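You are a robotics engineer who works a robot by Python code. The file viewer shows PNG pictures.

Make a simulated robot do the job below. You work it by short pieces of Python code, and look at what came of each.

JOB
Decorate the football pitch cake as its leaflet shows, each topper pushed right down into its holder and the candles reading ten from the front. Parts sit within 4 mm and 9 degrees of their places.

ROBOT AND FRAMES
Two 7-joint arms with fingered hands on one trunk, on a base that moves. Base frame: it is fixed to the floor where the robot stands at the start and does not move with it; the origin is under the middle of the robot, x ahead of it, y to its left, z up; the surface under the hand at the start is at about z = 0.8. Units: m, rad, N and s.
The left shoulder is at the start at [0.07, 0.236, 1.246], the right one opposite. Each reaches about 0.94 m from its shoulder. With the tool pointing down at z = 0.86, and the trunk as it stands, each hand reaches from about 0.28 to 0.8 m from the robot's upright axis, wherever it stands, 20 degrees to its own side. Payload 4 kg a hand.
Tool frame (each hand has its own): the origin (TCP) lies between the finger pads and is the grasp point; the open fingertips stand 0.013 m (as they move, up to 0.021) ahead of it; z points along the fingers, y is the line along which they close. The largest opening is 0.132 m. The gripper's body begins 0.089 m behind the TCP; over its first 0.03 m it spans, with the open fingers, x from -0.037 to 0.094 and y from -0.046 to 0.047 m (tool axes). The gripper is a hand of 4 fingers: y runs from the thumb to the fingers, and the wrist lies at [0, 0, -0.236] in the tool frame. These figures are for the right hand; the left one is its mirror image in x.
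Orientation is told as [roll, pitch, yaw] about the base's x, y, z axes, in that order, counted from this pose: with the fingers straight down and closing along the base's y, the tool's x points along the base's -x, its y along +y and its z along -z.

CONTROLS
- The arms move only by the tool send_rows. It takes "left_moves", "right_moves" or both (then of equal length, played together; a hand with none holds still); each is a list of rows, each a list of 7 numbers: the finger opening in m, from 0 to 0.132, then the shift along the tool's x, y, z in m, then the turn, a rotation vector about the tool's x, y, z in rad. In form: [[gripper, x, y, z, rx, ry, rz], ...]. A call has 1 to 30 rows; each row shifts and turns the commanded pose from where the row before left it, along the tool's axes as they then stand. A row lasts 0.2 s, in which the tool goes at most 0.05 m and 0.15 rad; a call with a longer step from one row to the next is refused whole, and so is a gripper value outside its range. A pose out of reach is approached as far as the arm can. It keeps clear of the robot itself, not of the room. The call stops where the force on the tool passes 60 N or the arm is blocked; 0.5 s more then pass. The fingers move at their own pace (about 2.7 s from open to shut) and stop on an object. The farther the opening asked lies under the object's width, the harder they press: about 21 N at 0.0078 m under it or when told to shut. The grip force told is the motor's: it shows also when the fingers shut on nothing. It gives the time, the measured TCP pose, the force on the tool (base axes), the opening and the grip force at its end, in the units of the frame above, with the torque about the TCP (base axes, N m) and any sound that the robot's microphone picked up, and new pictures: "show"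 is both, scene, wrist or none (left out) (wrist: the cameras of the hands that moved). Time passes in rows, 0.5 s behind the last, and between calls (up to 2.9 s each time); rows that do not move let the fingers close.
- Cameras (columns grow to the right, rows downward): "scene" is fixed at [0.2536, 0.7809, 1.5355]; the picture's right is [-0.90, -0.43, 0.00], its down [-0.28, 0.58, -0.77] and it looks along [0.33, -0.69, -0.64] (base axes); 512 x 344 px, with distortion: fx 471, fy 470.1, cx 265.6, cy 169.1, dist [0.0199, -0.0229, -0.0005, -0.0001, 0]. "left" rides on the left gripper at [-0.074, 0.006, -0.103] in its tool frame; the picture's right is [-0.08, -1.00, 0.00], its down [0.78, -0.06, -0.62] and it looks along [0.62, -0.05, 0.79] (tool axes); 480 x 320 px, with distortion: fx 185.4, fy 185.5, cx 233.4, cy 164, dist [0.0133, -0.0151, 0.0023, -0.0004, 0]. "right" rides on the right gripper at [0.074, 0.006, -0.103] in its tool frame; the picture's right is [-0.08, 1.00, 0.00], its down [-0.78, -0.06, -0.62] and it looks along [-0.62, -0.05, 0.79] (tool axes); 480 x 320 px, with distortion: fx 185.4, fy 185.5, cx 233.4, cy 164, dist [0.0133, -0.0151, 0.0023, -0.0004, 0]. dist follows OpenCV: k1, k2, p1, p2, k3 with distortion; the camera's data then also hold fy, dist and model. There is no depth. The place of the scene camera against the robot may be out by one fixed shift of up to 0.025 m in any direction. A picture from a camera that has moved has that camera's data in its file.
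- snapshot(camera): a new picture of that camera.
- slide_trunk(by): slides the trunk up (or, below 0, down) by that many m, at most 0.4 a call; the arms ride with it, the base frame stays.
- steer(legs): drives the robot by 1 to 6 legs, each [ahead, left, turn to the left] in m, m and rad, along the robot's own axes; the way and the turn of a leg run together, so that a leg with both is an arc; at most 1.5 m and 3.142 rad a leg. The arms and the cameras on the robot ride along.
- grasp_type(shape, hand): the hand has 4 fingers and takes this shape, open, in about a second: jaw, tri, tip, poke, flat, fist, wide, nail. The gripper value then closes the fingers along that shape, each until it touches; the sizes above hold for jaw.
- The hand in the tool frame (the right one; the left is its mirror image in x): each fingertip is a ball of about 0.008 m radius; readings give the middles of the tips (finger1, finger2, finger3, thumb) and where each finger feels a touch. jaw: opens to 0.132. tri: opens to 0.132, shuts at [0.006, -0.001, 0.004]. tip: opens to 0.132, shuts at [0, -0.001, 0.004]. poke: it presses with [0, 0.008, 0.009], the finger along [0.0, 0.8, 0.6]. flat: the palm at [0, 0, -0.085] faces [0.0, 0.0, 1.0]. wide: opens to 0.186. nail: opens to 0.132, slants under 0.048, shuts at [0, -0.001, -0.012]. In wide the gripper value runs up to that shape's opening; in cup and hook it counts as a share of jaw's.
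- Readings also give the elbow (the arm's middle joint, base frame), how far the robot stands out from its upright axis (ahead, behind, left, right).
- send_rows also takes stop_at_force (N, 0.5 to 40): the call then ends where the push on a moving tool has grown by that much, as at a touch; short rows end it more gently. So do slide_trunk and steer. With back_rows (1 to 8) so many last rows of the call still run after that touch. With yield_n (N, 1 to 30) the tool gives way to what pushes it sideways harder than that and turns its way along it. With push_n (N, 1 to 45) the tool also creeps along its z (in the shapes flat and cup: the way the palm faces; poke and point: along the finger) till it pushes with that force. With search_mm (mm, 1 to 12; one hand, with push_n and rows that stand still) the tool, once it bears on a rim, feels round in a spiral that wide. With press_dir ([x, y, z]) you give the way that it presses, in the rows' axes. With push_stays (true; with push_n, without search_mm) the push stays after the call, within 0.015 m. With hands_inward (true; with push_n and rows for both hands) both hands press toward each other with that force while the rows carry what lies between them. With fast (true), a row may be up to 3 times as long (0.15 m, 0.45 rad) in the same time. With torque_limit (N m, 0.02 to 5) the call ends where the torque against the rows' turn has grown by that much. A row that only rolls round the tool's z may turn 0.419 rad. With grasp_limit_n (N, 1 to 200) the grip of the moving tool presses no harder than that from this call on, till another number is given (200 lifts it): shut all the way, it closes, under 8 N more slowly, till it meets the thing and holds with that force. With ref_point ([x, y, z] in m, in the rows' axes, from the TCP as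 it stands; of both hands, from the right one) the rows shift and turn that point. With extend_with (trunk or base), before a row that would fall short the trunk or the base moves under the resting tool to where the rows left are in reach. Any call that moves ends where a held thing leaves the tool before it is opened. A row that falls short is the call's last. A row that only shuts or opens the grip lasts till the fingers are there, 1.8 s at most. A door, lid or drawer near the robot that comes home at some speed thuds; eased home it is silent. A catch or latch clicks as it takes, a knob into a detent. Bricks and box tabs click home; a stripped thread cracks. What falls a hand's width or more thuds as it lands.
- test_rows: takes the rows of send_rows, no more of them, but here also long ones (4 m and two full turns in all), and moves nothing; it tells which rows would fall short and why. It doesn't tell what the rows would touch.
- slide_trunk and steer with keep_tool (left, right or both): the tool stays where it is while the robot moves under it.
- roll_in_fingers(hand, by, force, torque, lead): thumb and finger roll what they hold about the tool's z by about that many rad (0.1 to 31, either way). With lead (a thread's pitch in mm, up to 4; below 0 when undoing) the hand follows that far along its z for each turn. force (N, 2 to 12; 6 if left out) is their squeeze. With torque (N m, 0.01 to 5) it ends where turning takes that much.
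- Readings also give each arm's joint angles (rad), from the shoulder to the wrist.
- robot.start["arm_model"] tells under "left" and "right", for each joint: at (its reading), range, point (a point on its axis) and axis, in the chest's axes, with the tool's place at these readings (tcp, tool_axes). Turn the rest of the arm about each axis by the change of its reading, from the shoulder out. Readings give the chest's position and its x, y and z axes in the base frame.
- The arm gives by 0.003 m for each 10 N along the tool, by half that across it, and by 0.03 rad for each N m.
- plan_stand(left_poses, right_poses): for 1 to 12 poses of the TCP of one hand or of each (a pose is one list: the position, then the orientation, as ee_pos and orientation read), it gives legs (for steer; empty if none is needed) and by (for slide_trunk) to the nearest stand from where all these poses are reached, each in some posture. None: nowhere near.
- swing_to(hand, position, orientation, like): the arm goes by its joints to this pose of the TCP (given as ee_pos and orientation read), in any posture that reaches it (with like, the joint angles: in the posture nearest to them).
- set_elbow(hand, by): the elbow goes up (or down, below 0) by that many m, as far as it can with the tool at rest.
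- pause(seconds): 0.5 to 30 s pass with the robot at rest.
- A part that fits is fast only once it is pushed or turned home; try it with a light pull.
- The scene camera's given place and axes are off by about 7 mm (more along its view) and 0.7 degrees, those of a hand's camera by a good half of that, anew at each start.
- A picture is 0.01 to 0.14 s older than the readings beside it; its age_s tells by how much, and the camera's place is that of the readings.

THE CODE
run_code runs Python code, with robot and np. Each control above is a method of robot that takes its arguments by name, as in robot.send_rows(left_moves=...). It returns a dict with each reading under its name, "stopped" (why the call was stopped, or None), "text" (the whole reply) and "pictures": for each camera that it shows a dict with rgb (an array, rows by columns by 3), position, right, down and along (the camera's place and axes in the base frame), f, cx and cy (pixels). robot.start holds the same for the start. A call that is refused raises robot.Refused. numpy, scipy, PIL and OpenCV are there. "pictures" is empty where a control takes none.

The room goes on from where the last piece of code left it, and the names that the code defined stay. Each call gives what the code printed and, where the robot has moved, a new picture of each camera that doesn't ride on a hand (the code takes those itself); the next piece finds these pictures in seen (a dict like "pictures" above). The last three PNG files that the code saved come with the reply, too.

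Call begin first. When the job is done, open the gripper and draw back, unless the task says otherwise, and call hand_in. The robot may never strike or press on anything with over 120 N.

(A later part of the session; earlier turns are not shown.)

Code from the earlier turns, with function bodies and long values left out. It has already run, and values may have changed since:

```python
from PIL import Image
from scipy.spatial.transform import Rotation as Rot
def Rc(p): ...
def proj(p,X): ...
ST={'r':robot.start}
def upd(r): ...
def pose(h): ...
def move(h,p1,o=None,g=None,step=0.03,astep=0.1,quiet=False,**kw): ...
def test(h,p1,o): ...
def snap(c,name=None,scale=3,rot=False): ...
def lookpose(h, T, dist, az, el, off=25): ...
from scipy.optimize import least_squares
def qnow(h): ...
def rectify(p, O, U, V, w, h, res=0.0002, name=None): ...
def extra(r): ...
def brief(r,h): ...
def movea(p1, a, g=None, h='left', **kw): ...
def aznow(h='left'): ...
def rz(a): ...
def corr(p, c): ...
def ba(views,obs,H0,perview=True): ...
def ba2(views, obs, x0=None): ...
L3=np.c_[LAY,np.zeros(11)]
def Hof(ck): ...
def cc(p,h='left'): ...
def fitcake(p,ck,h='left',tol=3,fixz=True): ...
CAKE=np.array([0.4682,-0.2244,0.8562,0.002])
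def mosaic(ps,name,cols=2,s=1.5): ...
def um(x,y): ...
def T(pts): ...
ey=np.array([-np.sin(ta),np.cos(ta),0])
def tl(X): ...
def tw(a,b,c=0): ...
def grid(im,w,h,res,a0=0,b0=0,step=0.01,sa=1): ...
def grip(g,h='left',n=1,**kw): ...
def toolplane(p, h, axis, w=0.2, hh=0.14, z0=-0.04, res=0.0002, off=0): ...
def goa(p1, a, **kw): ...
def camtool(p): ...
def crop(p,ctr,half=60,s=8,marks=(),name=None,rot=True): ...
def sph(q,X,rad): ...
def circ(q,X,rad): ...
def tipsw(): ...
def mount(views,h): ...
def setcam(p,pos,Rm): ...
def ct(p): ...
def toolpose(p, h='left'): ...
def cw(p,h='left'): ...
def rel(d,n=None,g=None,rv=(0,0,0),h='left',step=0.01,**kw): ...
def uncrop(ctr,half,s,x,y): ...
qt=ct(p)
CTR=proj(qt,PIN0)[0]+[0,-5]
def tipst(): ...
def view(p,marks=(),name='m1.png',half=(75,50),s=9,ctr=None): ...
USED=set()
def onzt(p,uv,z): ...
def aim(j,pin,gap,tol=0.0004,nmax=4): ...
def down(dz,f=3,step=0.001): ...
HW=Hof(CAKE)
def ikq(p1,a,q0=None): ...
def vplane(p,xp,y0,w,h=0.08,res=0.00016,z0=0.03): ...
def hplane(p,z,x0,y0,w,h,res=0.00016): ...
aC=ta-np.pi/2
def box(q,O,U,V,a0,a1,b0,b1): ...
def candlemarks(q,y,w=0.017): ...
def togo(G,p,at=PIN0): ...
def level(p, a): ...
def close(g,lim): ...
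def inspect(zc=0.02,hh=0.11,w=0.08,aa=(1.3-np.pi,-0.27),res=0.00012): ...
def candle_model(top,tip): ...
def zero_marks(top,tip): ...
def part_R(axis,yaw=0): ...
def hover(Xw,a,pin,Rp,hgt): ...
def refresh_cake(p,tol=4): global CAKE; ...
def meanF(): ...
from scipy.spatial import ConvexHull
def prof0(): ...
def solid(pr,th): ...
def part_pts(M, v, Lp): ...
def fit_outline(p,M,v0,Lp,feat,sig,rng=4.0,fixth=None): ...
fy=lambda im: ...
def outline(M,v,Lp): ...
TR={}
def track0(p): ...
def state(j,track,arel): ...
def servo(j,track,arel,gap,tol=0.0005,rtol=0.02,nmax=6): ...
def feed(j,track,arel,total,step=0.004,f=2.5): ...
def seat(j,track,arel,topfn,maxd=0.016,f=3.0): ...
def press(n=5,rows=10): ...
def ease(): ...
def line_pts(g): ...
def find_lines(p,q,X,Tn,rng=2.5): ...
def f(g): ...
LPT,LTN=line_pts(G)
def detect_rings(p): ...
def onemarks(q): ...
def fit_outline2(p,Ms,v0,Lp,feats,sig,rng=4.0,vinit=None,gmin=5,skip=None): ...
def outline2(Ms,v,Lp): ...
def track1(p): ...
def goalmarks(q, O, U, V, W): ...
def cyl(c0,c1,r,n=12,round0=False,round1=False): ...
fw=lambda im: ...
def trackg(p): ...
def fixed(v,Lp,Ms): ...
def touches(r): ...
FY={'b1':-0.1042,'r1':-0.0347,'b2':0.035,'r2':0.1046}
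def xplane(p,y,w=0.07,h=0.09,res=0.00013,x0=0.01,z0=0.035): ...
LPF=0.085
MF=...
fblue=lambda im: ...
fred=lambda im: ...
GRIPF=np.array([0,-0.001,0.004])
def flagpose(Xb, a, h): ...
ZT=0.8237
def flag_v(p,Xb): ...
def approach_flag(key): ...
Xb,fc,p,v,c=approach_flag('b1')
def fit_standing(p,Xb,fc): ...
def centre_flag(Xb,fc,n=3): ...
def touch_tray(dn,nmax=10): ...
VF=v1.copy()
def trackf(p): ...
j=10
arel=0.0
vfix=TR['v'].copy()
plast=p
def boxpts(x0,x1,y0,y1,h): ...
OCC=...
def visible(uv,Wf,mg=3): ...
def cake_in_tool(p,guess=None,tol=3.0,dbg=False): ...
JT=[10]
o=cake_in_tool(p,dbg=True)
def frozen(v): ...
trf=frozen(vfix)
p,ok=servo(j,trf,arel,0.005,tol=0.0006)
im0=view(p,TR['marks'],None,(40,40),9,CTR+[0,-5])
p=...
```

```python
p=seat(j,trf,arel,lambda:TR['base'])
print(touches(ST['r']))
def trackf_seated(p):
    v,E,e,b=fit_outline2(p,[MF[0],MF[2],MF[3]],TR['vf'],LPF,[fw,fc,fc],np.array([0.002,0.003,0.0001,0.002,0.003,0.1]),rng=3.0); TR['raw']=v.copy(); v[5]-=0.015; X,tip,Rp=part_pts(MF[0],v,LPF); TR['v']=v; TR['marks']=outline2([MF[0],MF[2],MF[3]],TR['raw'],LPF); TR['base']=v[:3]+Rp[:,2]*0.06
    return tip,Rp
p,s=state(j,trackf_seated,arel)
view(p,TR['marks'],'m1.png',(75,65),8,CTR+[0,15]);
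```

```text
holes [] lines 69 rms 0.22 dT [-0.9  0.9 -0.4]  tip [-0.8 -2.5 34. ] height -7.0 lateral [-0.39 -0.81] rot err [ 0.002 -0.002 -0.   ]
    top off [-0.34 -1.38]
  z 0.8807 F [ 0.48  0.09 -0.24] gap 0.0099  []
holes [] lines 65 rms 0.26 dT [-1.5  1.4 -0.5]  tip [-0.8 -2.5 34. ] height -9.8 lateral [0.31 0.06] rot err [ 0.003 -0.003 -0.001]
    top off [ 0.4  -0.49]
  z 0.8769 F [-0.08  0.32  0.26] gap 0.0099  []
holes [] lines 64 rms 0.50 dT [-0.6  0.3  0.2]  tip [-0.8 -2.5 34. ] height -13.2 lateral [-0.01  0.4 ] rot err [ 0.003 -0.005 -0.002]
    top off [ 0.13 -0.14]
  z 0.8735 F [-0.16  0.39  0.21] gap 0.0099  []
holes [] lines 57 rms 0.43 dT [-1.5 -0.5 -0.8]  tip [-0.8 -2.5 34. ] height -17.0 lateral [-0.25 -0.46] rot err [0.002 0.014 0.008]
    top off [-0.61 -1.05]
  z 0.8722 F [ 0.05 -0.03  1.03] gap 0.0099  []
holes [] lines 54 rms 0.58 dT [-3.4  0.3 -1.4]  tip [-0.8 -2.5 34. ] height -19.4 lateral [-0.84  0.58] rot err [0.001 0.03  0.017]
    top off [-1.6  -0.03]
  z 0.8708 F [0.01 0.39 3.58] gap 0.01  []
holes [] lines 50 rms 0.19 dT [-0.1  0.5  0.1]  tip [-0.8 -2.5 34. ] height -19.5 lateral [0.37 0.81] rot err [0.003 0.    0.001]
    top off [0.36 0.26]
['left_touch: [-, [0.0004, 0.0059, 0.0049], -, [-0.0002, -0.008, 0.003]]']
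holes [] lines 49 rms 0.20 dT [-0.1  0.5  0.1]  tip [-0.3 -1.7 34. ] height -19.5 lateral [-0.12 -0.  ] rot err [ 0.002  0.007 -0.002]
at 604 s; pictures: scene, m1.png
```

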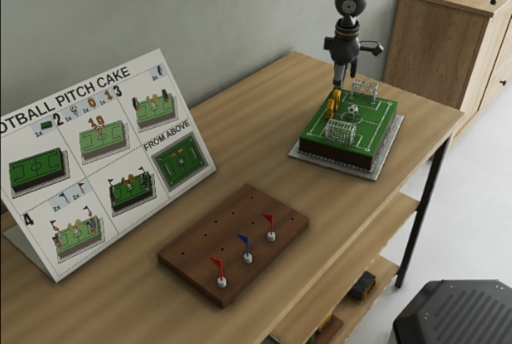

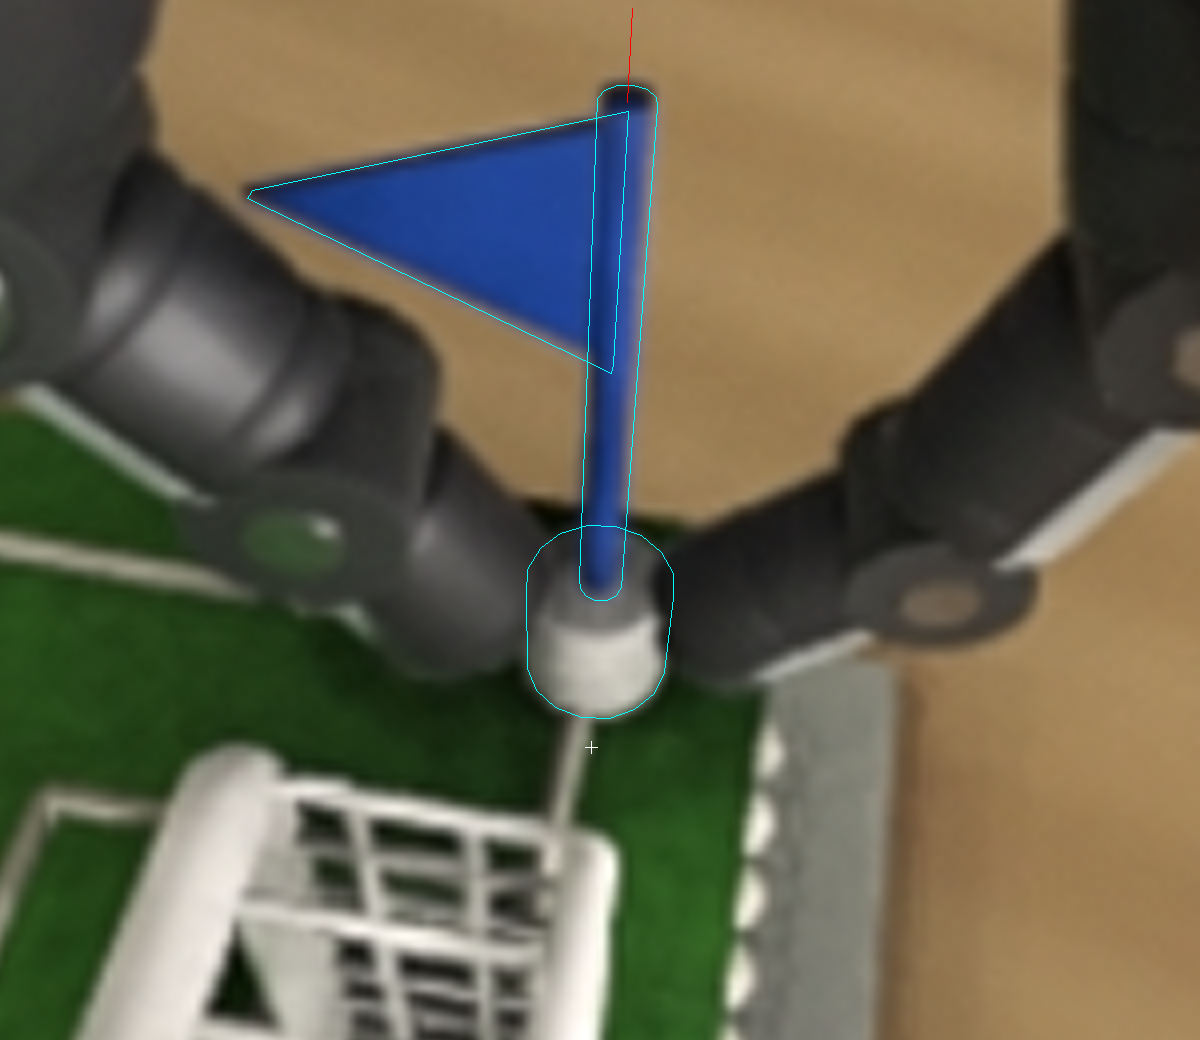

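```python
import inspect as _insp
def release_flag(sx):
    ease()
    r=grip(0.028,n=3); print(r['left_finger_gap'],touches(r))
    p,s=state(j,trackf_seated,arel)
    dn=pose('left')[1].T@np.array([0,0,-1.]); xh=np.array([1.,0,0]); xh=xh-dn*(xh@dn)
    r=rel(-dn*0.003,n=2)
    r=rel(xh*sx*0.021,step=0.004,stop_at_force=3)
    p2=snap('left')
    if not r['stopped']: r=rel(-dn*0.085,step=0.01,stop_at_force=3)
    USED.add(j); return p,p2
pr,pr2=release_flag(+1)
p=snap('left')
Image.fromarray(np.hstack([view(x,[],None,(60,90),4,CTR+[0,-10]) for x in(pr,pr2,p)])).save('m1.png')
```

```text
ease [-0.16 -0.25  3.13]
ease [1.17 0.14 2.85]
ease [ 1.47 -0.33  1.54]
0.0285 []
holes [] lines 46 rms 0.21 dT [-0.5  0.2 -0.8]  tip [ 1.6 -1.5 34.1] height -19.6 lateral [-0.79 -0.2 ] rot err [ 0.01   0.003 -0.026]
left t 609.7 pos [ 0.5389 -0.3372  0.8741] ori [ 0.029  0.01  -3.031] F [-0.1, -0.2, -0.1] gap 0.0285 gf 0.0 stop None []
left t 611.3 pos [ 0.5605 -0.3343  0.8745] ori [ 0.028  0.01  -3.031] F [0.1, 0.5, -0.3] gap 0.0285 gf 0.0 stop None []
left t 615.1 pos [ 0.5595 -0.3344  0.959 ] ori [ 0.029  0.01  -3.031] F [0.1, -0.6, 0.1] gap 0.0285 gf 0.1 stop None []
at 615 s; pictures: scene, m1.png
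```

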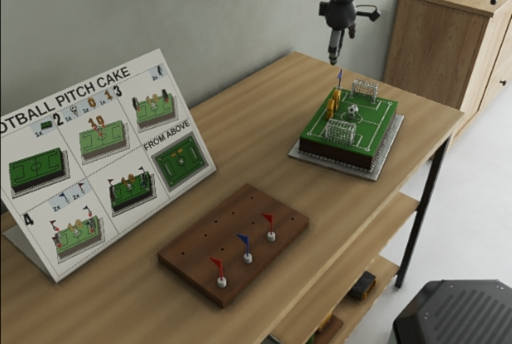

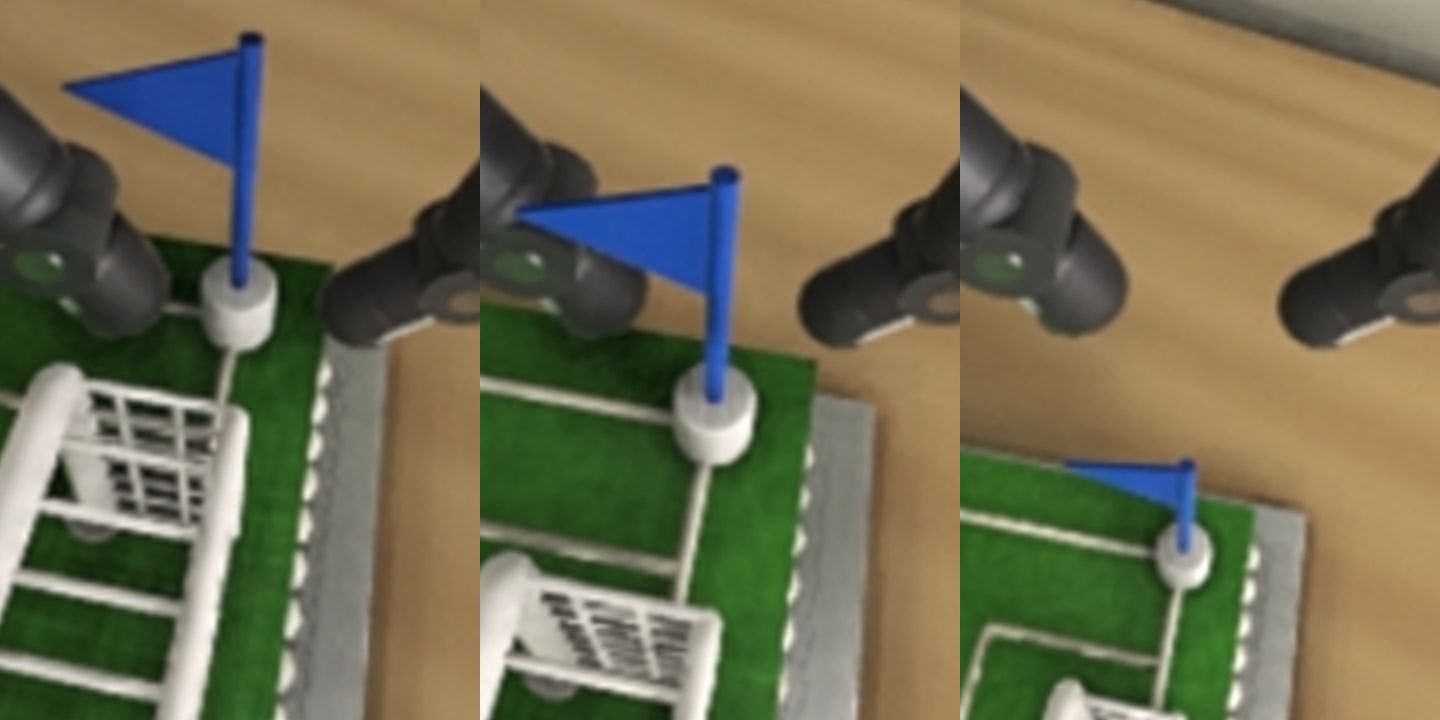

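```python
def topview(j,a,z=0.985,ahead=0.004):
    # camera above holder j, hand pitched so that it looks down
    p1,Rm=lookpose('left',HW[j]+[0,0,0.054],0.17,a,88,14)
    t=test('left',p1,Rm)
    if not t.startswith('every'): print(t[:200]); return None
    move('left',p1,Rm,quiet=True); p=snap('left'); return p
def cakeplane(p,j,z,w=0.08,h=0.08,res=0.00016,dx=0,dy=0):
    JT[:]=[j]; o=cake_in_tool(p); print()
    if o is None:
        t,Rt=toolpose(p); Ht=(HW-t)@Rt; Rk=Rt.T@rz(CAKE[3])
    else: Ht,Rk=o
    q=ct(p); return grid(rectify(q,Ht[j]+Rk@[dx,dy,z],-Rk[:,1],Rk[:,0],w,h,res),w,h,res,dy,dx,sa=-1)
r=rel([0,0,-0.03],step=0.015)
p=topview(10,0.0); print(pose('left')[0])
Image.fromarray(np.hstack([cakeplane(p,10,0.054),cakeplane(p,10,0.0)])).save('m1.png')
```

```text
left t 615.9 pos [ 0.5612 -0.3331  0.9894] ori [ 0.029  0.01  -3.031] F [0.5, -0.8, -0.3] gap 0.0285 gf 0.0 stop None []
[ 0.5832 -0.3329  0.9638]
holes [8] lines 82 rms 0.17 dT [-1.8 -0.1 -0.1]
holes [8] lines 82 rms 0.17 dT [-1.8 -0.1 -0.1]
at 617 s; pictures: scene, m1.png
```

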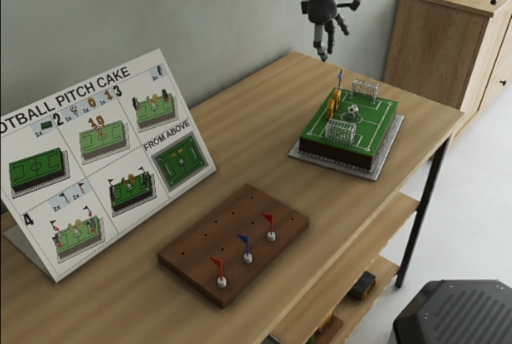

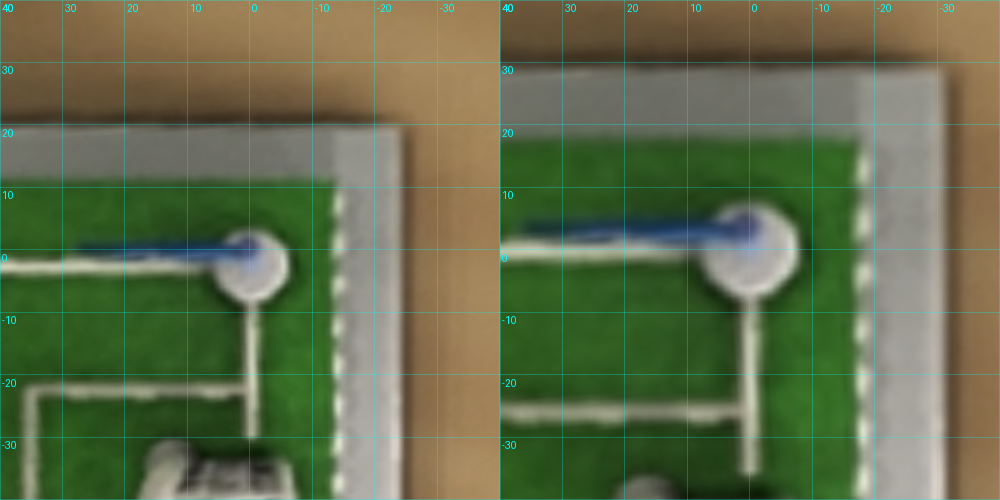

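```python
def approach_flag(key):
    Xb=tw(0,FY[key]); Xb[2]=ZT; fc=fblue if key[0]=='b' else fred
    side=ey*0.022   # the hand stands back on the camera's side
    grip(0.028,n=1)
    goa(Xb+side+[0,0,0.19],aC)
    move('left',*flagpose(Xb+side,aC,0.10),quiet=True); move('left',*flagpose(Xb+side,aC,0.085),quiet=True,step=0.01)
    p=snap('left'); t,Rt=toolpose(p); e=Rt.T@(Xb+side+[0,0,0.0155]-t)-GRIPF
    r=rel(e,step=0.005,stop_at_force=3)
    if r['stopped']: return Xb,fc,snap('left'),None,None
    p=snap('left'); v,c=fit_standing(p,Xb,fc); t,Rt=toolpose(p); dn=Rt.T@np.array([0,0,-1.]); e=c-GRIPF; lat=e-dn*(e@dn); hgt=(t+Rt@GRIPF)[2]-ZT; print('lat',lat,'height',hgt)
    if abs(lat[1])>0.004 or not 0.012<hgt<0.019: print('unexpected'); return Xb,fc,p,v,None
    r=rel(lat+dn*(hgt-0.0150),step=0.004,stop_at_force=3)
    grip(0.021,n=3)
    p,v,dn=centre_flag(Xb,fc)
    touch_tray(dn)
    p=snap('left'); v,c=fit_standing(p,Xb,fc)
    return Xb,fc,p,v,c
r=move('left',[0.55,-0.30,1.02],[0,0,np.pi],quiet=True)
r=goa([0.5,0.0,1.02],-0.9)
Xb,fc,p,v,c=approach_flag('b2')
view(p,outline2([MF[0],MF[2],MF[3]],v,LPF),'m1.png',(75,65),8,CTR+[0,25]);
```

```text
['left hand out of reach, approached as far as the arm can: row 7 (row 7: joint 3, 5 at its end (1 is at the shoulder); short by 0.031 m and 0.087 rad)']
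left t 632.5 pos [0.5161 0.2984 0.8432] ori [0.021 0.003 1.322] F [-0.4, -0.1, -0.7] gap 0.0286 gf 0.1 stop None []
shift from prior [-1.4 -0.7 -0.  -1.2  0.1 24.1] grip point [21.3 -1.6 10. ] yaw 0.019 165 0.31
lat [ 0.0214 -0.0005  0.    ] height 0.0164638346349828
left t 634.1 pos [0.5131 0.277  0.8418] ori [0.021 0.003 1.322] F [0.1, 0.8, 0.8] gap 0.0286 gf 0.2 stop None []
shift from prior [-0.1 -1.3 -0.   0.1 -0.4 40.5] grip point [ 0.5 -0.6  8.5] yaw 0.035 173 0.32
  lat [0.47 0.46 0.01]
shift from prior [-0.5 -2.  -0.  -0.3 -1.3 27.1] grip point [-0.5 -1.4  8.5] yaw 0.022 177 0.31
  lat [-0.46 -0.26 -0.01]
None [ 0.19 -0.19  0.09] [] pinch height 13.9
None [ 0.08  0.28 -0.25] [] pinch height 14.6
None [0.18 0.12 0.18] [] pinch height 13.8
None [ 0.21 -0.19 -0.22] [] pinch height 12.2
None [0.19 0.23 0.34] [] pinch height 11.5
None [0.19 0.39 0.19] [] pinch height 11.5
None [-0.18  0.38  2.73] ['left_touch: [-, -, -, [-0.0011, -0.0223, 0.0145]]'] pinch height 11.7
up [-0.9   0.63  1.36] ['left_touch: [-, -, -, [-0.001, -0.0229, 0.0148]]'] pinch height 11.7
up [-0.29  0.06 -0.01] [] pinch height 11.3
shift from prior [-0.  -1.5 -0.   0.3 -0.6 32.3] grip point [-0.4 -0.9  4.8] yaw 0.029 182 0.34
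at 647 s; pictures: scene, m1.png
```

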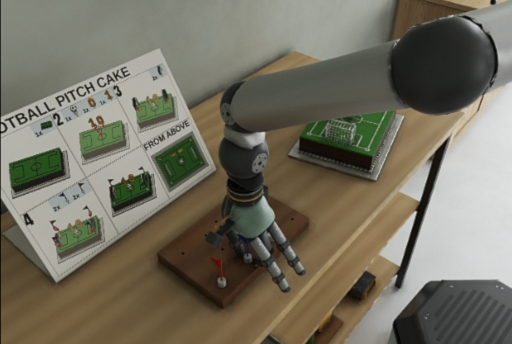

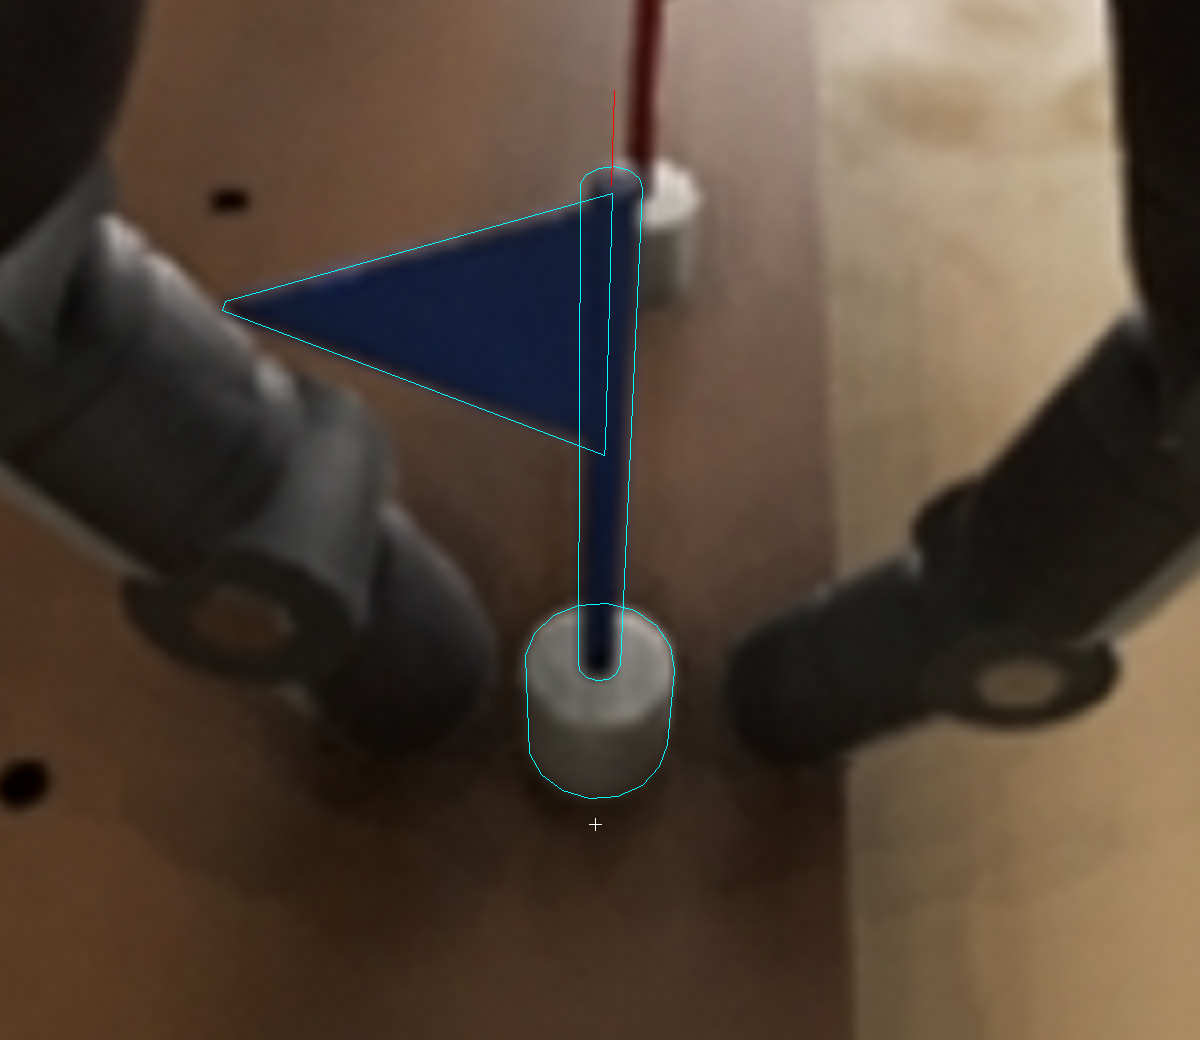

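```python
def pick_flag():
    global VF
    dn=pose('left')[1].T@np.array([0,0,-1.])
    r=close(0.005,5); r=close(0.005,9)
    pc1=snap('left'); v1,c=fit_standing(pc1,Xb,fc)
    v1[2]=-0.0510
    r=rel(-dn*0.009,n=5); r=rel(-dn*0.025,n=5); print(touches(r))
    pc2=snap('left'); VF=v1.copy(); TR['vf']=None; tip,Rp=trackf(pc2); print(v1*1000,TR['raw']*1000,TR['q'])
    im=view(pc2,TR['marks'],None,(45,65),7,CTR+[10,20])
    r=rel(-dn*0.075,step=0.015)
    return tip,Rp,im
import re
src=_insp.getsource(cake_in_tool) if False else None
_ls=least_squares
def cake_in_tool(p,guess=None,tol=3.0,dbg=False):
    t,Rt=toolpose(p); ck=CAKE if guess is None else guess
    R_=Rt.T@rz(ck[3]); o_=Rt.T@(ck[:3]-t); d=detect_rings(p)
    def Rv(v): return Rot.from_rotvec(v[3:]).as_matrix()@R_
    def W(v,X): return o_+v[:3]+X@Rv(v).T
    v=np.zeros(6)
    for it in range(4):
        uv=proj(qt,W(v,L3)); o=[]; vis=visible(uv,lambda X:W(v,X))
        for j in range(11):
            if len(d)==0 or j in USED or not vis[j]: continue
            e=np.linalg.norm(d-uv[j],axis=1); i=e.argmin()
            if e[i]<(tol if it==0 else 0.9): o.append((j,d[i]))
        J=[j for j,_ in o];U=np.array([u for _,u in o]).reshape(-1,2)
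        X=W(v,LPT); c=(X-qt['position'])@Rc(qt)
        keep=np.where(visible(proj(qt,X),lambda X:W(v,X))&(np.abs(c[:,0])<1.35*c[:,2])&(np.abs(c[:,1])<0.95*c[:,2]))[0]
        I,E,N=find_lines(p,qt,W(v,LPT[keep]),LTN[keep]@Rv(v).T,2.5 if it==0 else 1.5); I=keep[I]
        if it>=2 and len(I):
            g=np.abs(((proj(qt,W(v,LPT[I]))-E)*N).sum(1))<0.7; I,E,N=I[g],E[g],N[g]
        if len(I)+5*len(J)<15: print('few landmarks',len(I),J); return None
        def f(v): return np.r_[((proj(qt,W(v,L3[J]))-U)/0.2).ravel() if J else [],((proj(qt,W(v,LPT[I]))-E)*N).sum(1)/0.35 if len(I) else [],(W(v,L3[JT])[0]-W(v*0,L3[JT])[0])/[0.002,0.002,0.0008],v[3:5]/0.003,v[5]/0.005]
        s=least_squares(f,v,x_scale=0.001,loss='soft_l1',f_scale=1.5); v=s.x
    print('holes',J,'lines',len(I),'rms %.2f'%(np.std(s.fun[2*len(J):-6])*0.35),'dT',np.round((W(v,L3[JT])[0]-W(v*0,L3[JT])[0])*1000,1),end='')
    if dbg: crop(p,(240,160),(240,160),3,[(u,'red') for u in E]+[(u,'cyan') for u in U],'m2.png')
    return W(v,L3),Rv(v)
tip,Rp,im0=pick_flag()
j=9; arel=0.0; JT[:]=[j]
r=goa([0.47,0.08,1.0],-1.2); r=goa([0.42,-0.15,1.02],-0.4); r=goa([HW[j][0],HW[j][1]+0.02,1.0],CAKE[3]+arel); print(qnow('left'))
r=hover(HW[j],CAKE[3]+arel,tip,Rp,0.06); print(qnow('left'))
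p,s=state(j,trackf,arel); print(TR['raw']*1000,TR['q'])
Image.fromarray(np.hstack([im0,view(p,TR['marks']+[(circ(qt,TR['hole'],0.0055),'magenta')],None,(60,65),7,CTR+[0,10])])).save('m1.png')
```

```text
['left_ee_pos: [0.5121, 0.2754, 0.8386]', 'left_orientation: [0.023, 0.001, 1.325]', 'left_ft_force: [-0.1, -0.3, -0.1]', 'left_mean force: [0.38, 0.17, 0.02]', 'left_wrist_torque: [0.02, -0.02, 0.05]', 'left_finger_gap: 0.0102', 'left_grip_force: 4.9', 'left_shape: tip', 'left_fingertips: [[-0.023, 0.0828, 0.0009], [0.0006, 0.0135, 0.0049], [0.0228, 0.0837, 0.0015], [-0.0002, -0.0138, 0.0036]]', 'left_touch: [-, [0.0002, 0.007, 0.0056], -, [0.0002, -0.0061, 0.0041]]'] []
['left_ee_pos: [0.5121, 0.2754, 0.8387]', 'left_orientation: [0.023, 0.001, 1.325]', 'left_ft_force: [1.0, 0.3, 0.6]', 'left_mean force: [-0.23, 0.46, 0.37]', 'left_wrist_torque: [-0.02, -0.03, 0.03]', 'left_finger_gap: 0.0095', 'left_grip_force: 9.1', 'left_shape: tip', 'left_fingertips: [[-0.0229, 0.0783, 0.0029], [0.0006, 0.0135, 0.0049], [0.0231, 0.0785, 0.0039], [-0.0002, -0.0138, 0.0036]]', 'left_touch: [-, [-0.0001, 0.0069, 0.0048], -, [0.0001, -0.0053, 0.0032]]'] []
shift from prior [ 0.7  1.6 -0.  -0.2 -0.6 25.9] grip point [-0.4  0.2  4.7] yaw 0.023 176 0.37
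left t 651.4 pos [0.5117 0.2762 0.8477] ori [0.023 0.001 1.325] F [0.5, -0.2, 0.5] gap 0.0094 gf 9.5 stop None []
left t 652.7 pos [0.5122 0.2767 0.8727] ori [0.023 0.001 1.325] F [0.3, -0.5, 0.5] gap 0.0094 gf 8.6 stop None []
['left_touch: [-, [0.0004, 0.0072, 0.0051], -, [-0.0002, -0.0055, 0.0034]]']
[  0.2985   2.9179 -51.      -0.7604  -1.2247  22.5172] [  1.1153   2.8895 -51.0563  -0.3125  -1.1194  21.4051] (184, np.float64(0.45), np.float64(-0.24))
left t 654.1 pos [0.5135 0.276  0.9489] ori [0.021 0.003 1.322] F [-0.9, -0.4, 0.2] gap 0.0094 gf 9.0 stop None []
[ 1.874  0.262 -1.92   1.819 -1.232  0.215  1.883]
left t 662.0 pos [ 0.3939 -0.3369  0.9502] ori [ 0.024  0.016 -3.132] F [0.4, 0.3, -0.7] gap 0.0094 gf 9.6 stop None []
[ 1.775  0.206 -1.957  1.759 -1.178  0.108  1.888]
holes [7, 8, 9] lines 120 rms 0.11 dT [-1.5  1.   0.3]  tip [-0.5 -1.  33.8] height 60.9 lateral [0.18 1.57] rot err [0.    0.003 0.001]
[  0.993    2.9728 -51.1262  -0.5486  -1.0022  23.7022] (166, np.float64(0.52), np.float64(-0.42))
at 662 s; pictures: scene, m1.png
```

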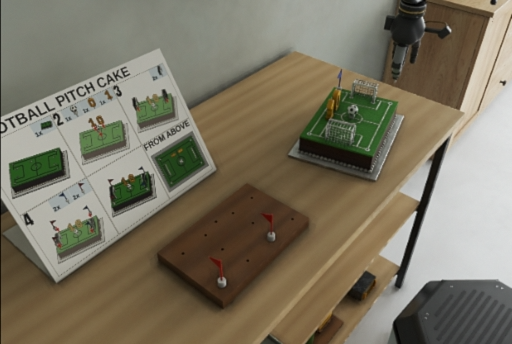

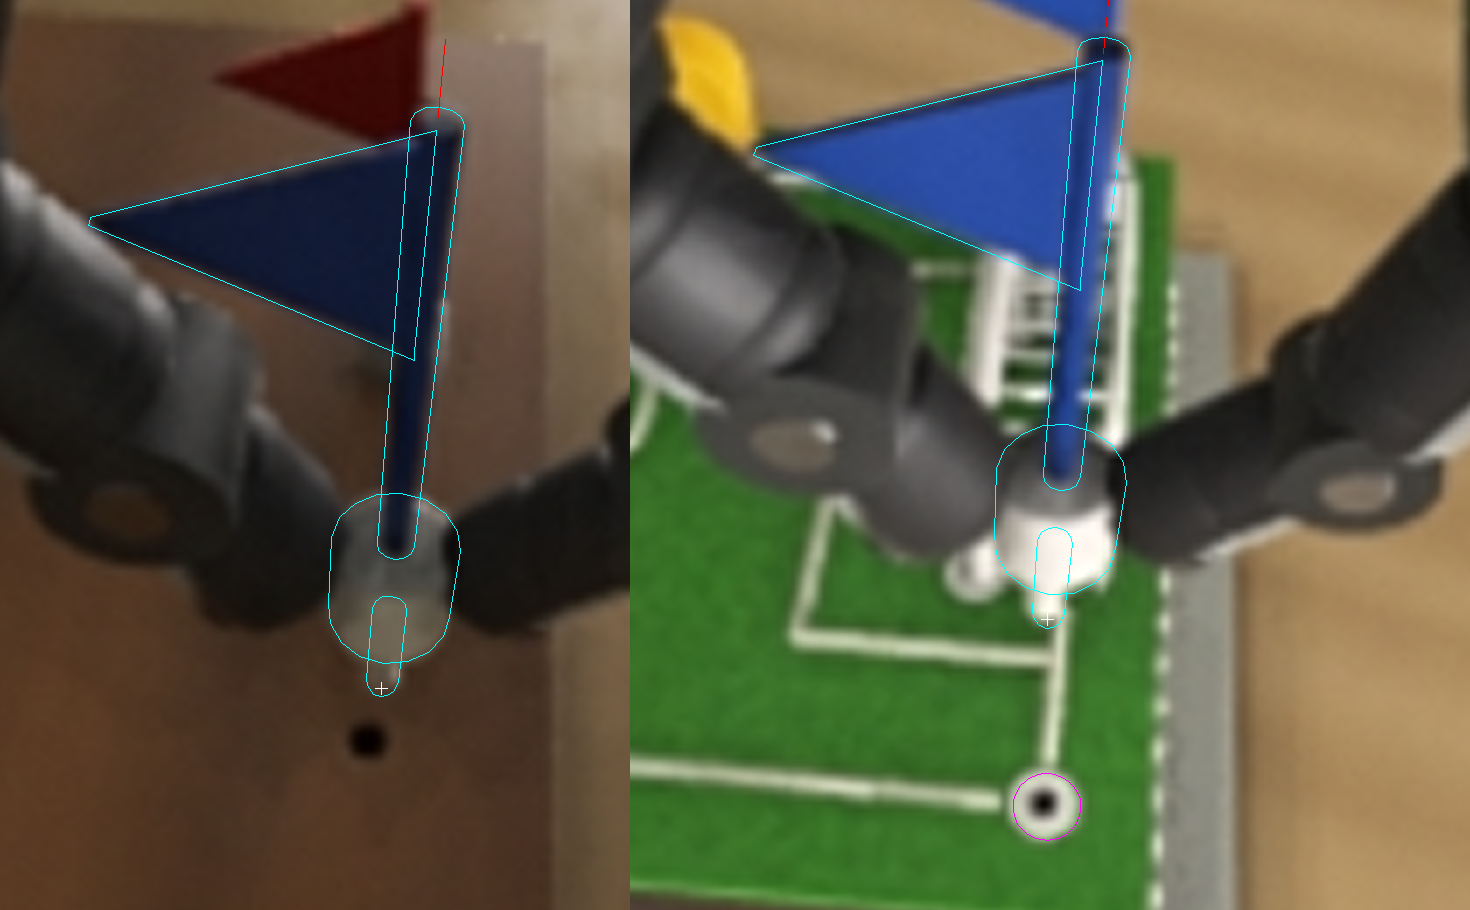

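```python
r=upd(robot.pause(seconds=0.5)); brief(r,'left'); print(touches(r),j,arel,USED)
p,ok=servo(j,trackf,arel,0.014,tol=0.0008); print(ok,TR['raw']*1000,TR['q'])
vfix=TR['v'].copy(); trf=frozen(vfix)
if ok:
    p,ok=servo(j,trf,arel,0.005,tol=0.0006); print(ok)
im0=view(p,TR['marks'],None,(40,40),9,CTR+[0,-5])
if ok: p=feed(j,trf,arel,0.012)
Image.fromarray(np.hstack([im0,view(p,TR['marks'],None,(40,40),9,CTR+[0,-5])])).save('m1.png')
```

```text
left t 662.5 pos [ 0.394  -0.337   0.9503] ori [ 0.024  0.016 -3.132] F [-0.1, -0.5, -0.4] gap 0.0094 gf 8.9 stop None []
['left_touch: [-, [-0.0002, 0.0075, 0.0047], -, [-0.0003, -0.0072, 0.0036]]'] 9 0.0 {0, 1, 2, 3, 4, 5, 6, 10}
holes [7, 9] lines 120 rms 0.12 dT [-1.5  1.   0.1]  tip [-0.6 -0.9 33.8] height 60.8 lateral [0.13 1.37] rot err [-0.     0.004  0.007]
holes [7, 9] lines 106 rms 0.13 dT [-0.6  0.6  0. ]  tip [-1.  -1.2 33.8] height 11.8 lateral [2.   2.04] rot err [-0.001  0.009  0.006]
holes [7, 9] lines 109 rms 0.15 dT [-1.   0.6  0.3]  tip [-1.  -1.3 33.8] height 14.0 lateral [-0.66 -0.16] rot err [-0.001  0.009  0.009]
True [  1.1025   3.1208 -51.0836  -0.9692  -1.2763  16.2481] (169, np.float64(0.36), np.float64(-0.5))
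holes [7, 9] lines 109 rms 0.15 dT [-1.   0.6  0.3]  tip [-1.  -1.3 33.8] height 14.0 lateral [-0.66 -0.16] rot err [-0.001  0.009  0.009]
holes [7, 8, 9] lines 109 rms 0.16 dT [-1.3 -0.4 -0.6]  tip [-1.  -1.3 33.8] height 5.6 lateral [-0.74 -0.43] rot err [-0.003  0.011  0.009]
holes [7, 9] lines 106 rms 0.13 dT [ 0.1  0.2 -0.6]  tip [-1.  -1.3 33.8] height 5.0 lateral [0.47 0.02] rot err [-0.001  0.009  0.009]
True
holes [7, 9] lines 106 rms 0.13 dT [ 0.1  0.2 -0.6]  tip [-1.  -1.3 33.8] height 5.0 lateral [0.45 0.04] rot err [-0.001  0.009  0.009]
  z 0.8918 F [ 0.08 -0.1   0.12] gap 0.0094  []
holes [7] lines 106 rms 0.14 dT [-1.   0.8 -0.7]  tip [-1.  -1.3 33.8] height 1.4 lateral [ 1.35 -0.74] rot err [-0.001  0.01   0.009]
  z 0.8919 F [ 0.01  0.2  -0.3 ] gap 0.0094  []
holes [7, 9] lines 109 rms 0.15 dT [-1.1  0.7  0. ]  tip [-1.  -1.3 33.8] height 1.8 lateral [-0.14 -0.45] rot err [-0.001  0.009  0.009]
  z 0.8875 F [-0.23 -0.16 -0.45] gap 0.0094  []
holes [7] lines 108 rms 0.14 dT [-1.4  0.2 -0.1]  tip [-1.  -1.3 33.8] height -2.5 lateral [-0.65  0.81] rot err [-0.002  0.009  0.009]
  z 0.8832 F [-0.05  0.21 -0.19] gap 0.0094  []
holes [7] lines 106 rms 0.16 dT [-0.7  0.7 -0. ]  tip [-1.  -1.3 33.8] height -6.9 lateral [-0.72 -0.04] rot err [-0.001  0.01   0.01 ]
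at 675 s; pictures: scene, m1.png
```

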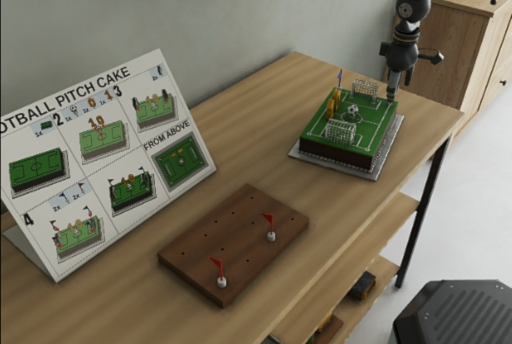

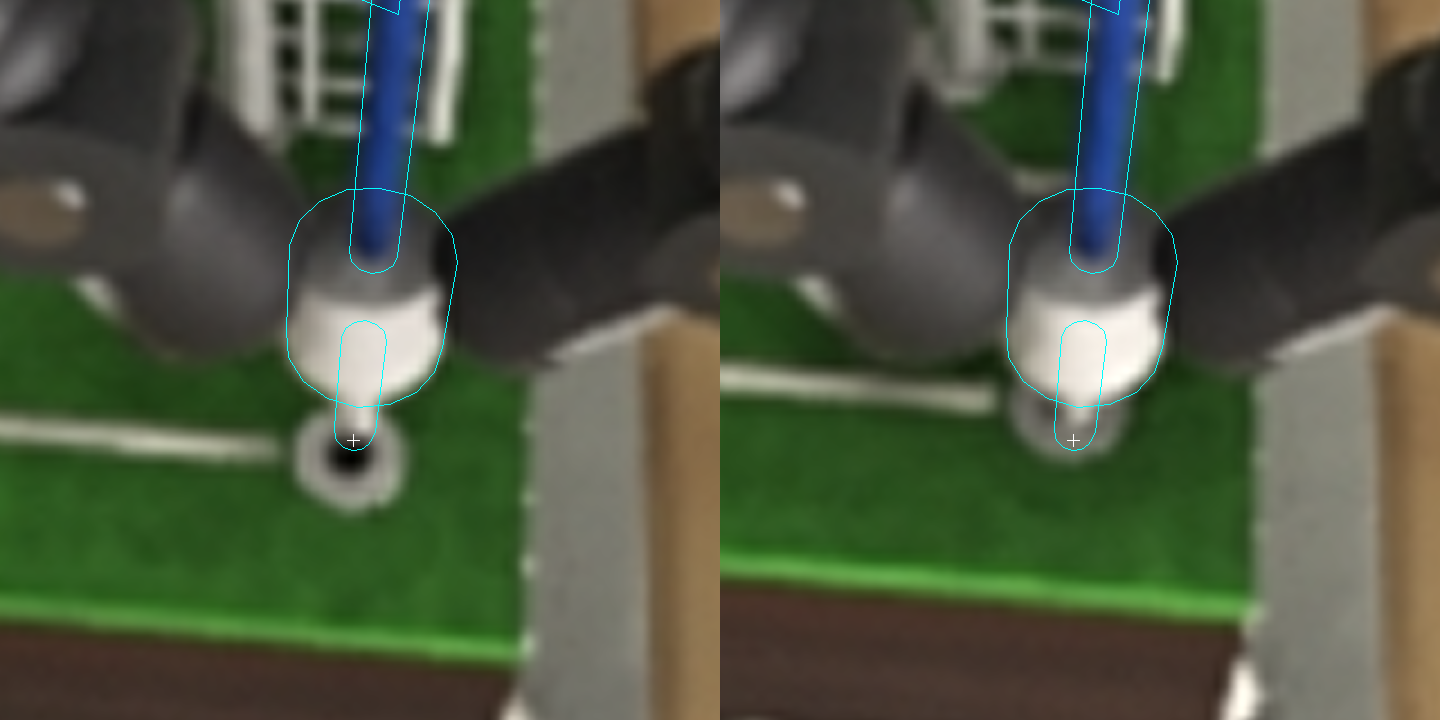

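```python
def finish_flag(sx):
    p=seat(j,trf,arel,lambda:TR['base']); print(touches(ST['r']))
    p,s=state(j,trackf_seated,arel)
    if s is None or s[2]>-0.017: print('not deep enough'); return [p],False
    if meanF()[2]<3: press(4,8)
    p,s=state(j,trackf_seated,arel); print(touches(ST['r']))
    if s is None or np.abs(s[4]).max()>0.07: print('direction off'); return [p],False
    pr,pr2=release_flag(sx)
    return [p,pr,pr2,snap('left')],True
ps,ok=finish_flag(-1); print(ok)
Image.fromarray(np.hstack([view(x,[],None,(45,90),4,CTR+[5,0]) for x in ps])).save('m1.png')
```

```text
holes [7] lines 106 rms 0.16 dT [-0.7  0.7  0. ]  tip [-1.  -1.3 33.8] height -6.9 lateral [-0.72 -0.05] rot err [-0.001  0.01   0.01 ]
    top off [-0.96 -0.7 ]
  z 0.8806 F [-0.1  -0.11  0.15] gap 0.0094  []
holes [7] lines 106 rms 0.15 dT [-1.4 -0.1 -1. ]  tip [-1.  -1.3 33.8] height -10.0 lateral [-0.28  0.61] rot err [-0.002  0.01   0.01 ]
    top off [-0.52 -0.05]
  z 0.8775 F [-0.01 -0.28 -0.27] gap 0.0089  []
holes [] lines 105 rms 0.16 dT [-0.4  1.  -0.4]  tip [-1.  -1.3 33.8] height -12.9 lateral [ 0.58 -0.11] rot err [-0.002  0.01   0.01 ]
    top off [ 0.32 -0.77]
  z 0.8748 F [ 0.32  0.28 -0.34] gap 0.0089  []
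holes [] lines 102 rms 0.14 dT [-1.1 -0.   0.3]  tip [-1.  -1.3 33.8] height -15.4 lateral [-0.22  1.19] rot err [-0.002  0.01   0.009]
    top off [-0.47  0.52]
  z 0.8714 F [-0.11  0.18  0.04] gap 0.0089  []
holes [] lines 101 rms 0.15 dT [-2.1  0.6  0.1]  tip [-1.  -1.3 33.8] height -18.5 lateral [0.22 0.87] rot err [-0.002  0.009  0.01 ]
    top off [-0.02  0.2 ]
  z 0.8695 F [0.52 0.28 0.82] gap 0.0093 STOP []
holes [] lines 104 rms 0.17 dT [-1.   0.8  0.2]  tip [-1.  -1.3 33.8] height -19.4 lateral [-0.38  0.59] rot err [-0.002  0.01   0.01 ]
    top off [-0.64 -0.09]
['left_touch: [-, [0.0002, 0.0064, 0.005], -, [0.0001, -0.0072, 0.0053]]']
holes [] lines 103 rms 0.16 dT [-0.9  0.8  0.2]  tip [-0.1 -0.7 33.7] height -19.4 lateral [-1.22  0.06] rot err [-0.017 -0.001  0.011]
press: dz -0.5 [0.1, 0.1, 3.73] 0.0093 []
holes [] lines 102 rms 0.15 dT [-0.9  0.8  0.6]  tip [-0.3 -0.6 33.7] height -19.4 lateral [-0.76 -0.05] rot err [-0.015  0.007  0.009]
['left_touch: [-, [0.0003, 0.0062, 0.0054], -, [-0.0013, -0.0097, 0.0066]]']
ease [-0.31  0.63  0.79]
0.0301 ['left_touch: [-, -, -, [-0.0058, -0.0293, 0.0152]]']
holes [] lines 97 rms 0.15 dT [-1.   0.1  0. ]  tip [-0.2  0.5 33.9] height -19.3 lateral [-0.89 -0.45] rot err [ 0.006  0.001 -0.003]
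left t 689.6 pos [ 0.3956 -0.3363  0.8724] ori [ 0.022  0.016 -3.131] F [0.2, 0.4, -0.1] gap 0.0265 gf 0.0 stop None []
left t 691.2 pos [ 0.3737 -0.337   0.8737] ori [ 0.024  0.016 -3.131] F [0.0, 0.4, 0.2] gap 0.0272 gf 0.1 stop None []
left t 695.1 pos [ 0.3748 -0.3383  0.9579] ori [ 0.024  0.016 -3.131] F [1.0, -0.6, -0.4] gap 0.0272 gf 0.1 stop None []
True
at 695 s; pictures: scene, m1.png
```

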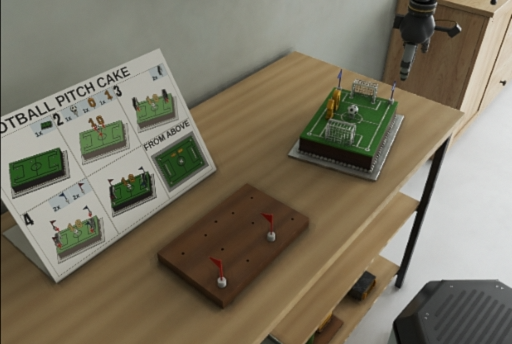

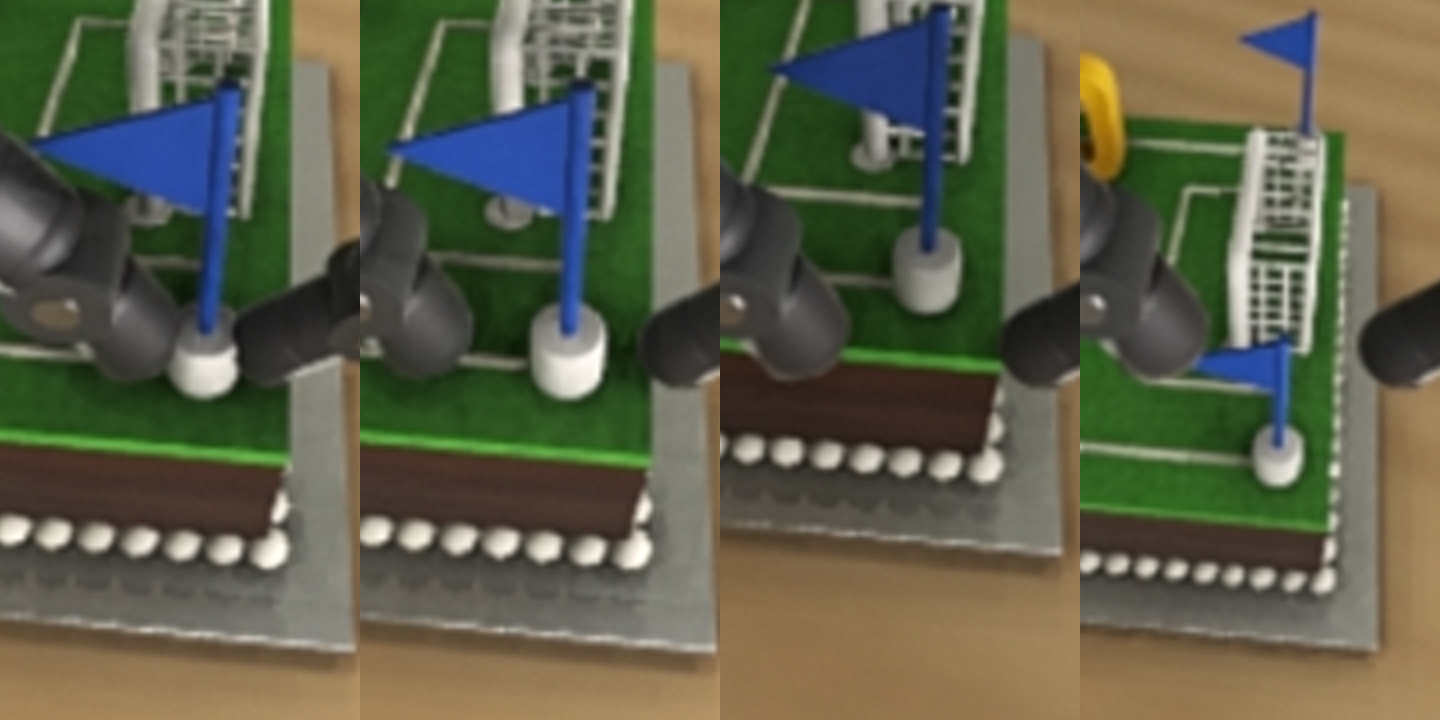

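```python
r=rel([0,0,-0.05],step=0.02)
r=goa([0.42,-0.12,1.02],-0.4); r=goa([0.47,0.1,1.0],-1.2)
Xb,fc,p,v,c=approach_flag('r1')
view(p,outline2([MF[0],MF[2],MF[3]],v,LPF),'m1.png',(75,65),8,CTR+[0,25]);
```

```text
left t 696.2 pos [ 0.3739 -0.3359  1.007 ] ori [ 0.024  0.016 -3.13 ] F [-0.9, -0.2, 0.0] gap 0.0272 gf 0.1 stop None []
['left hand out of reach, approached as far as the arm can: row 3 (row 3: joint 3, 5 at its end (1 is at the shoulder); short by 0.007 m and 0.035 rad)']
left t 709.2 pos [0.499  0.2306 0.8439] ori [0.021 0.    1.322] F [-0.6, 0.4, 1.0] gap 0.0272 gf 0.2 stop None []
shift from prior [-0.9 -0.8  0.   0.6 -0.3 26.9] grip point [23.1 -2.7  9.5] yaw 0.023 147 0.39
lat [ 0.0231 -0.0016 -0.    ] height 0.015982975871270955
left t 710.7 pos [0.4946 0.2082 0.8417] ori [0.024 0.    1.325] F [1.1, -0.2, 0.2] gap 0.0272 gf 0.0 stop None []
shift from prior [-1.2 -0.7 -0.  -0.5 -0.1 14.3] grip point [-0.6 -1.1  8. ] yaw 0.010 177 0.34
  lat [-0.56 -0.03 -0.  ]
None [ 0.04 -0.33 -0.34] [] pinch height 14.4
None [0.18 0.35 0.03] [] pinch height 14.1
None [-0.14  0.02 -0.06] [] pinch height 13.9
None [-0.22 -0.01 -0.18] [] pinch height 12.5
None [0.42 0.17 1.02] ['left_touch: [-, -, -, [-0.0014, -0.0225, 0.0151]]'] pinch height 11.3
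up [-0.26 -0.02  0.05] [] pinch height 13.0
shift from prior [ 0.6 -1.4 -0.   0.3 -0.5 11. ] grip point [ 0.1 -1.4  6.5] yaw 0.007 173 0.44
at 719 s; pictures: scene, m1.png
```

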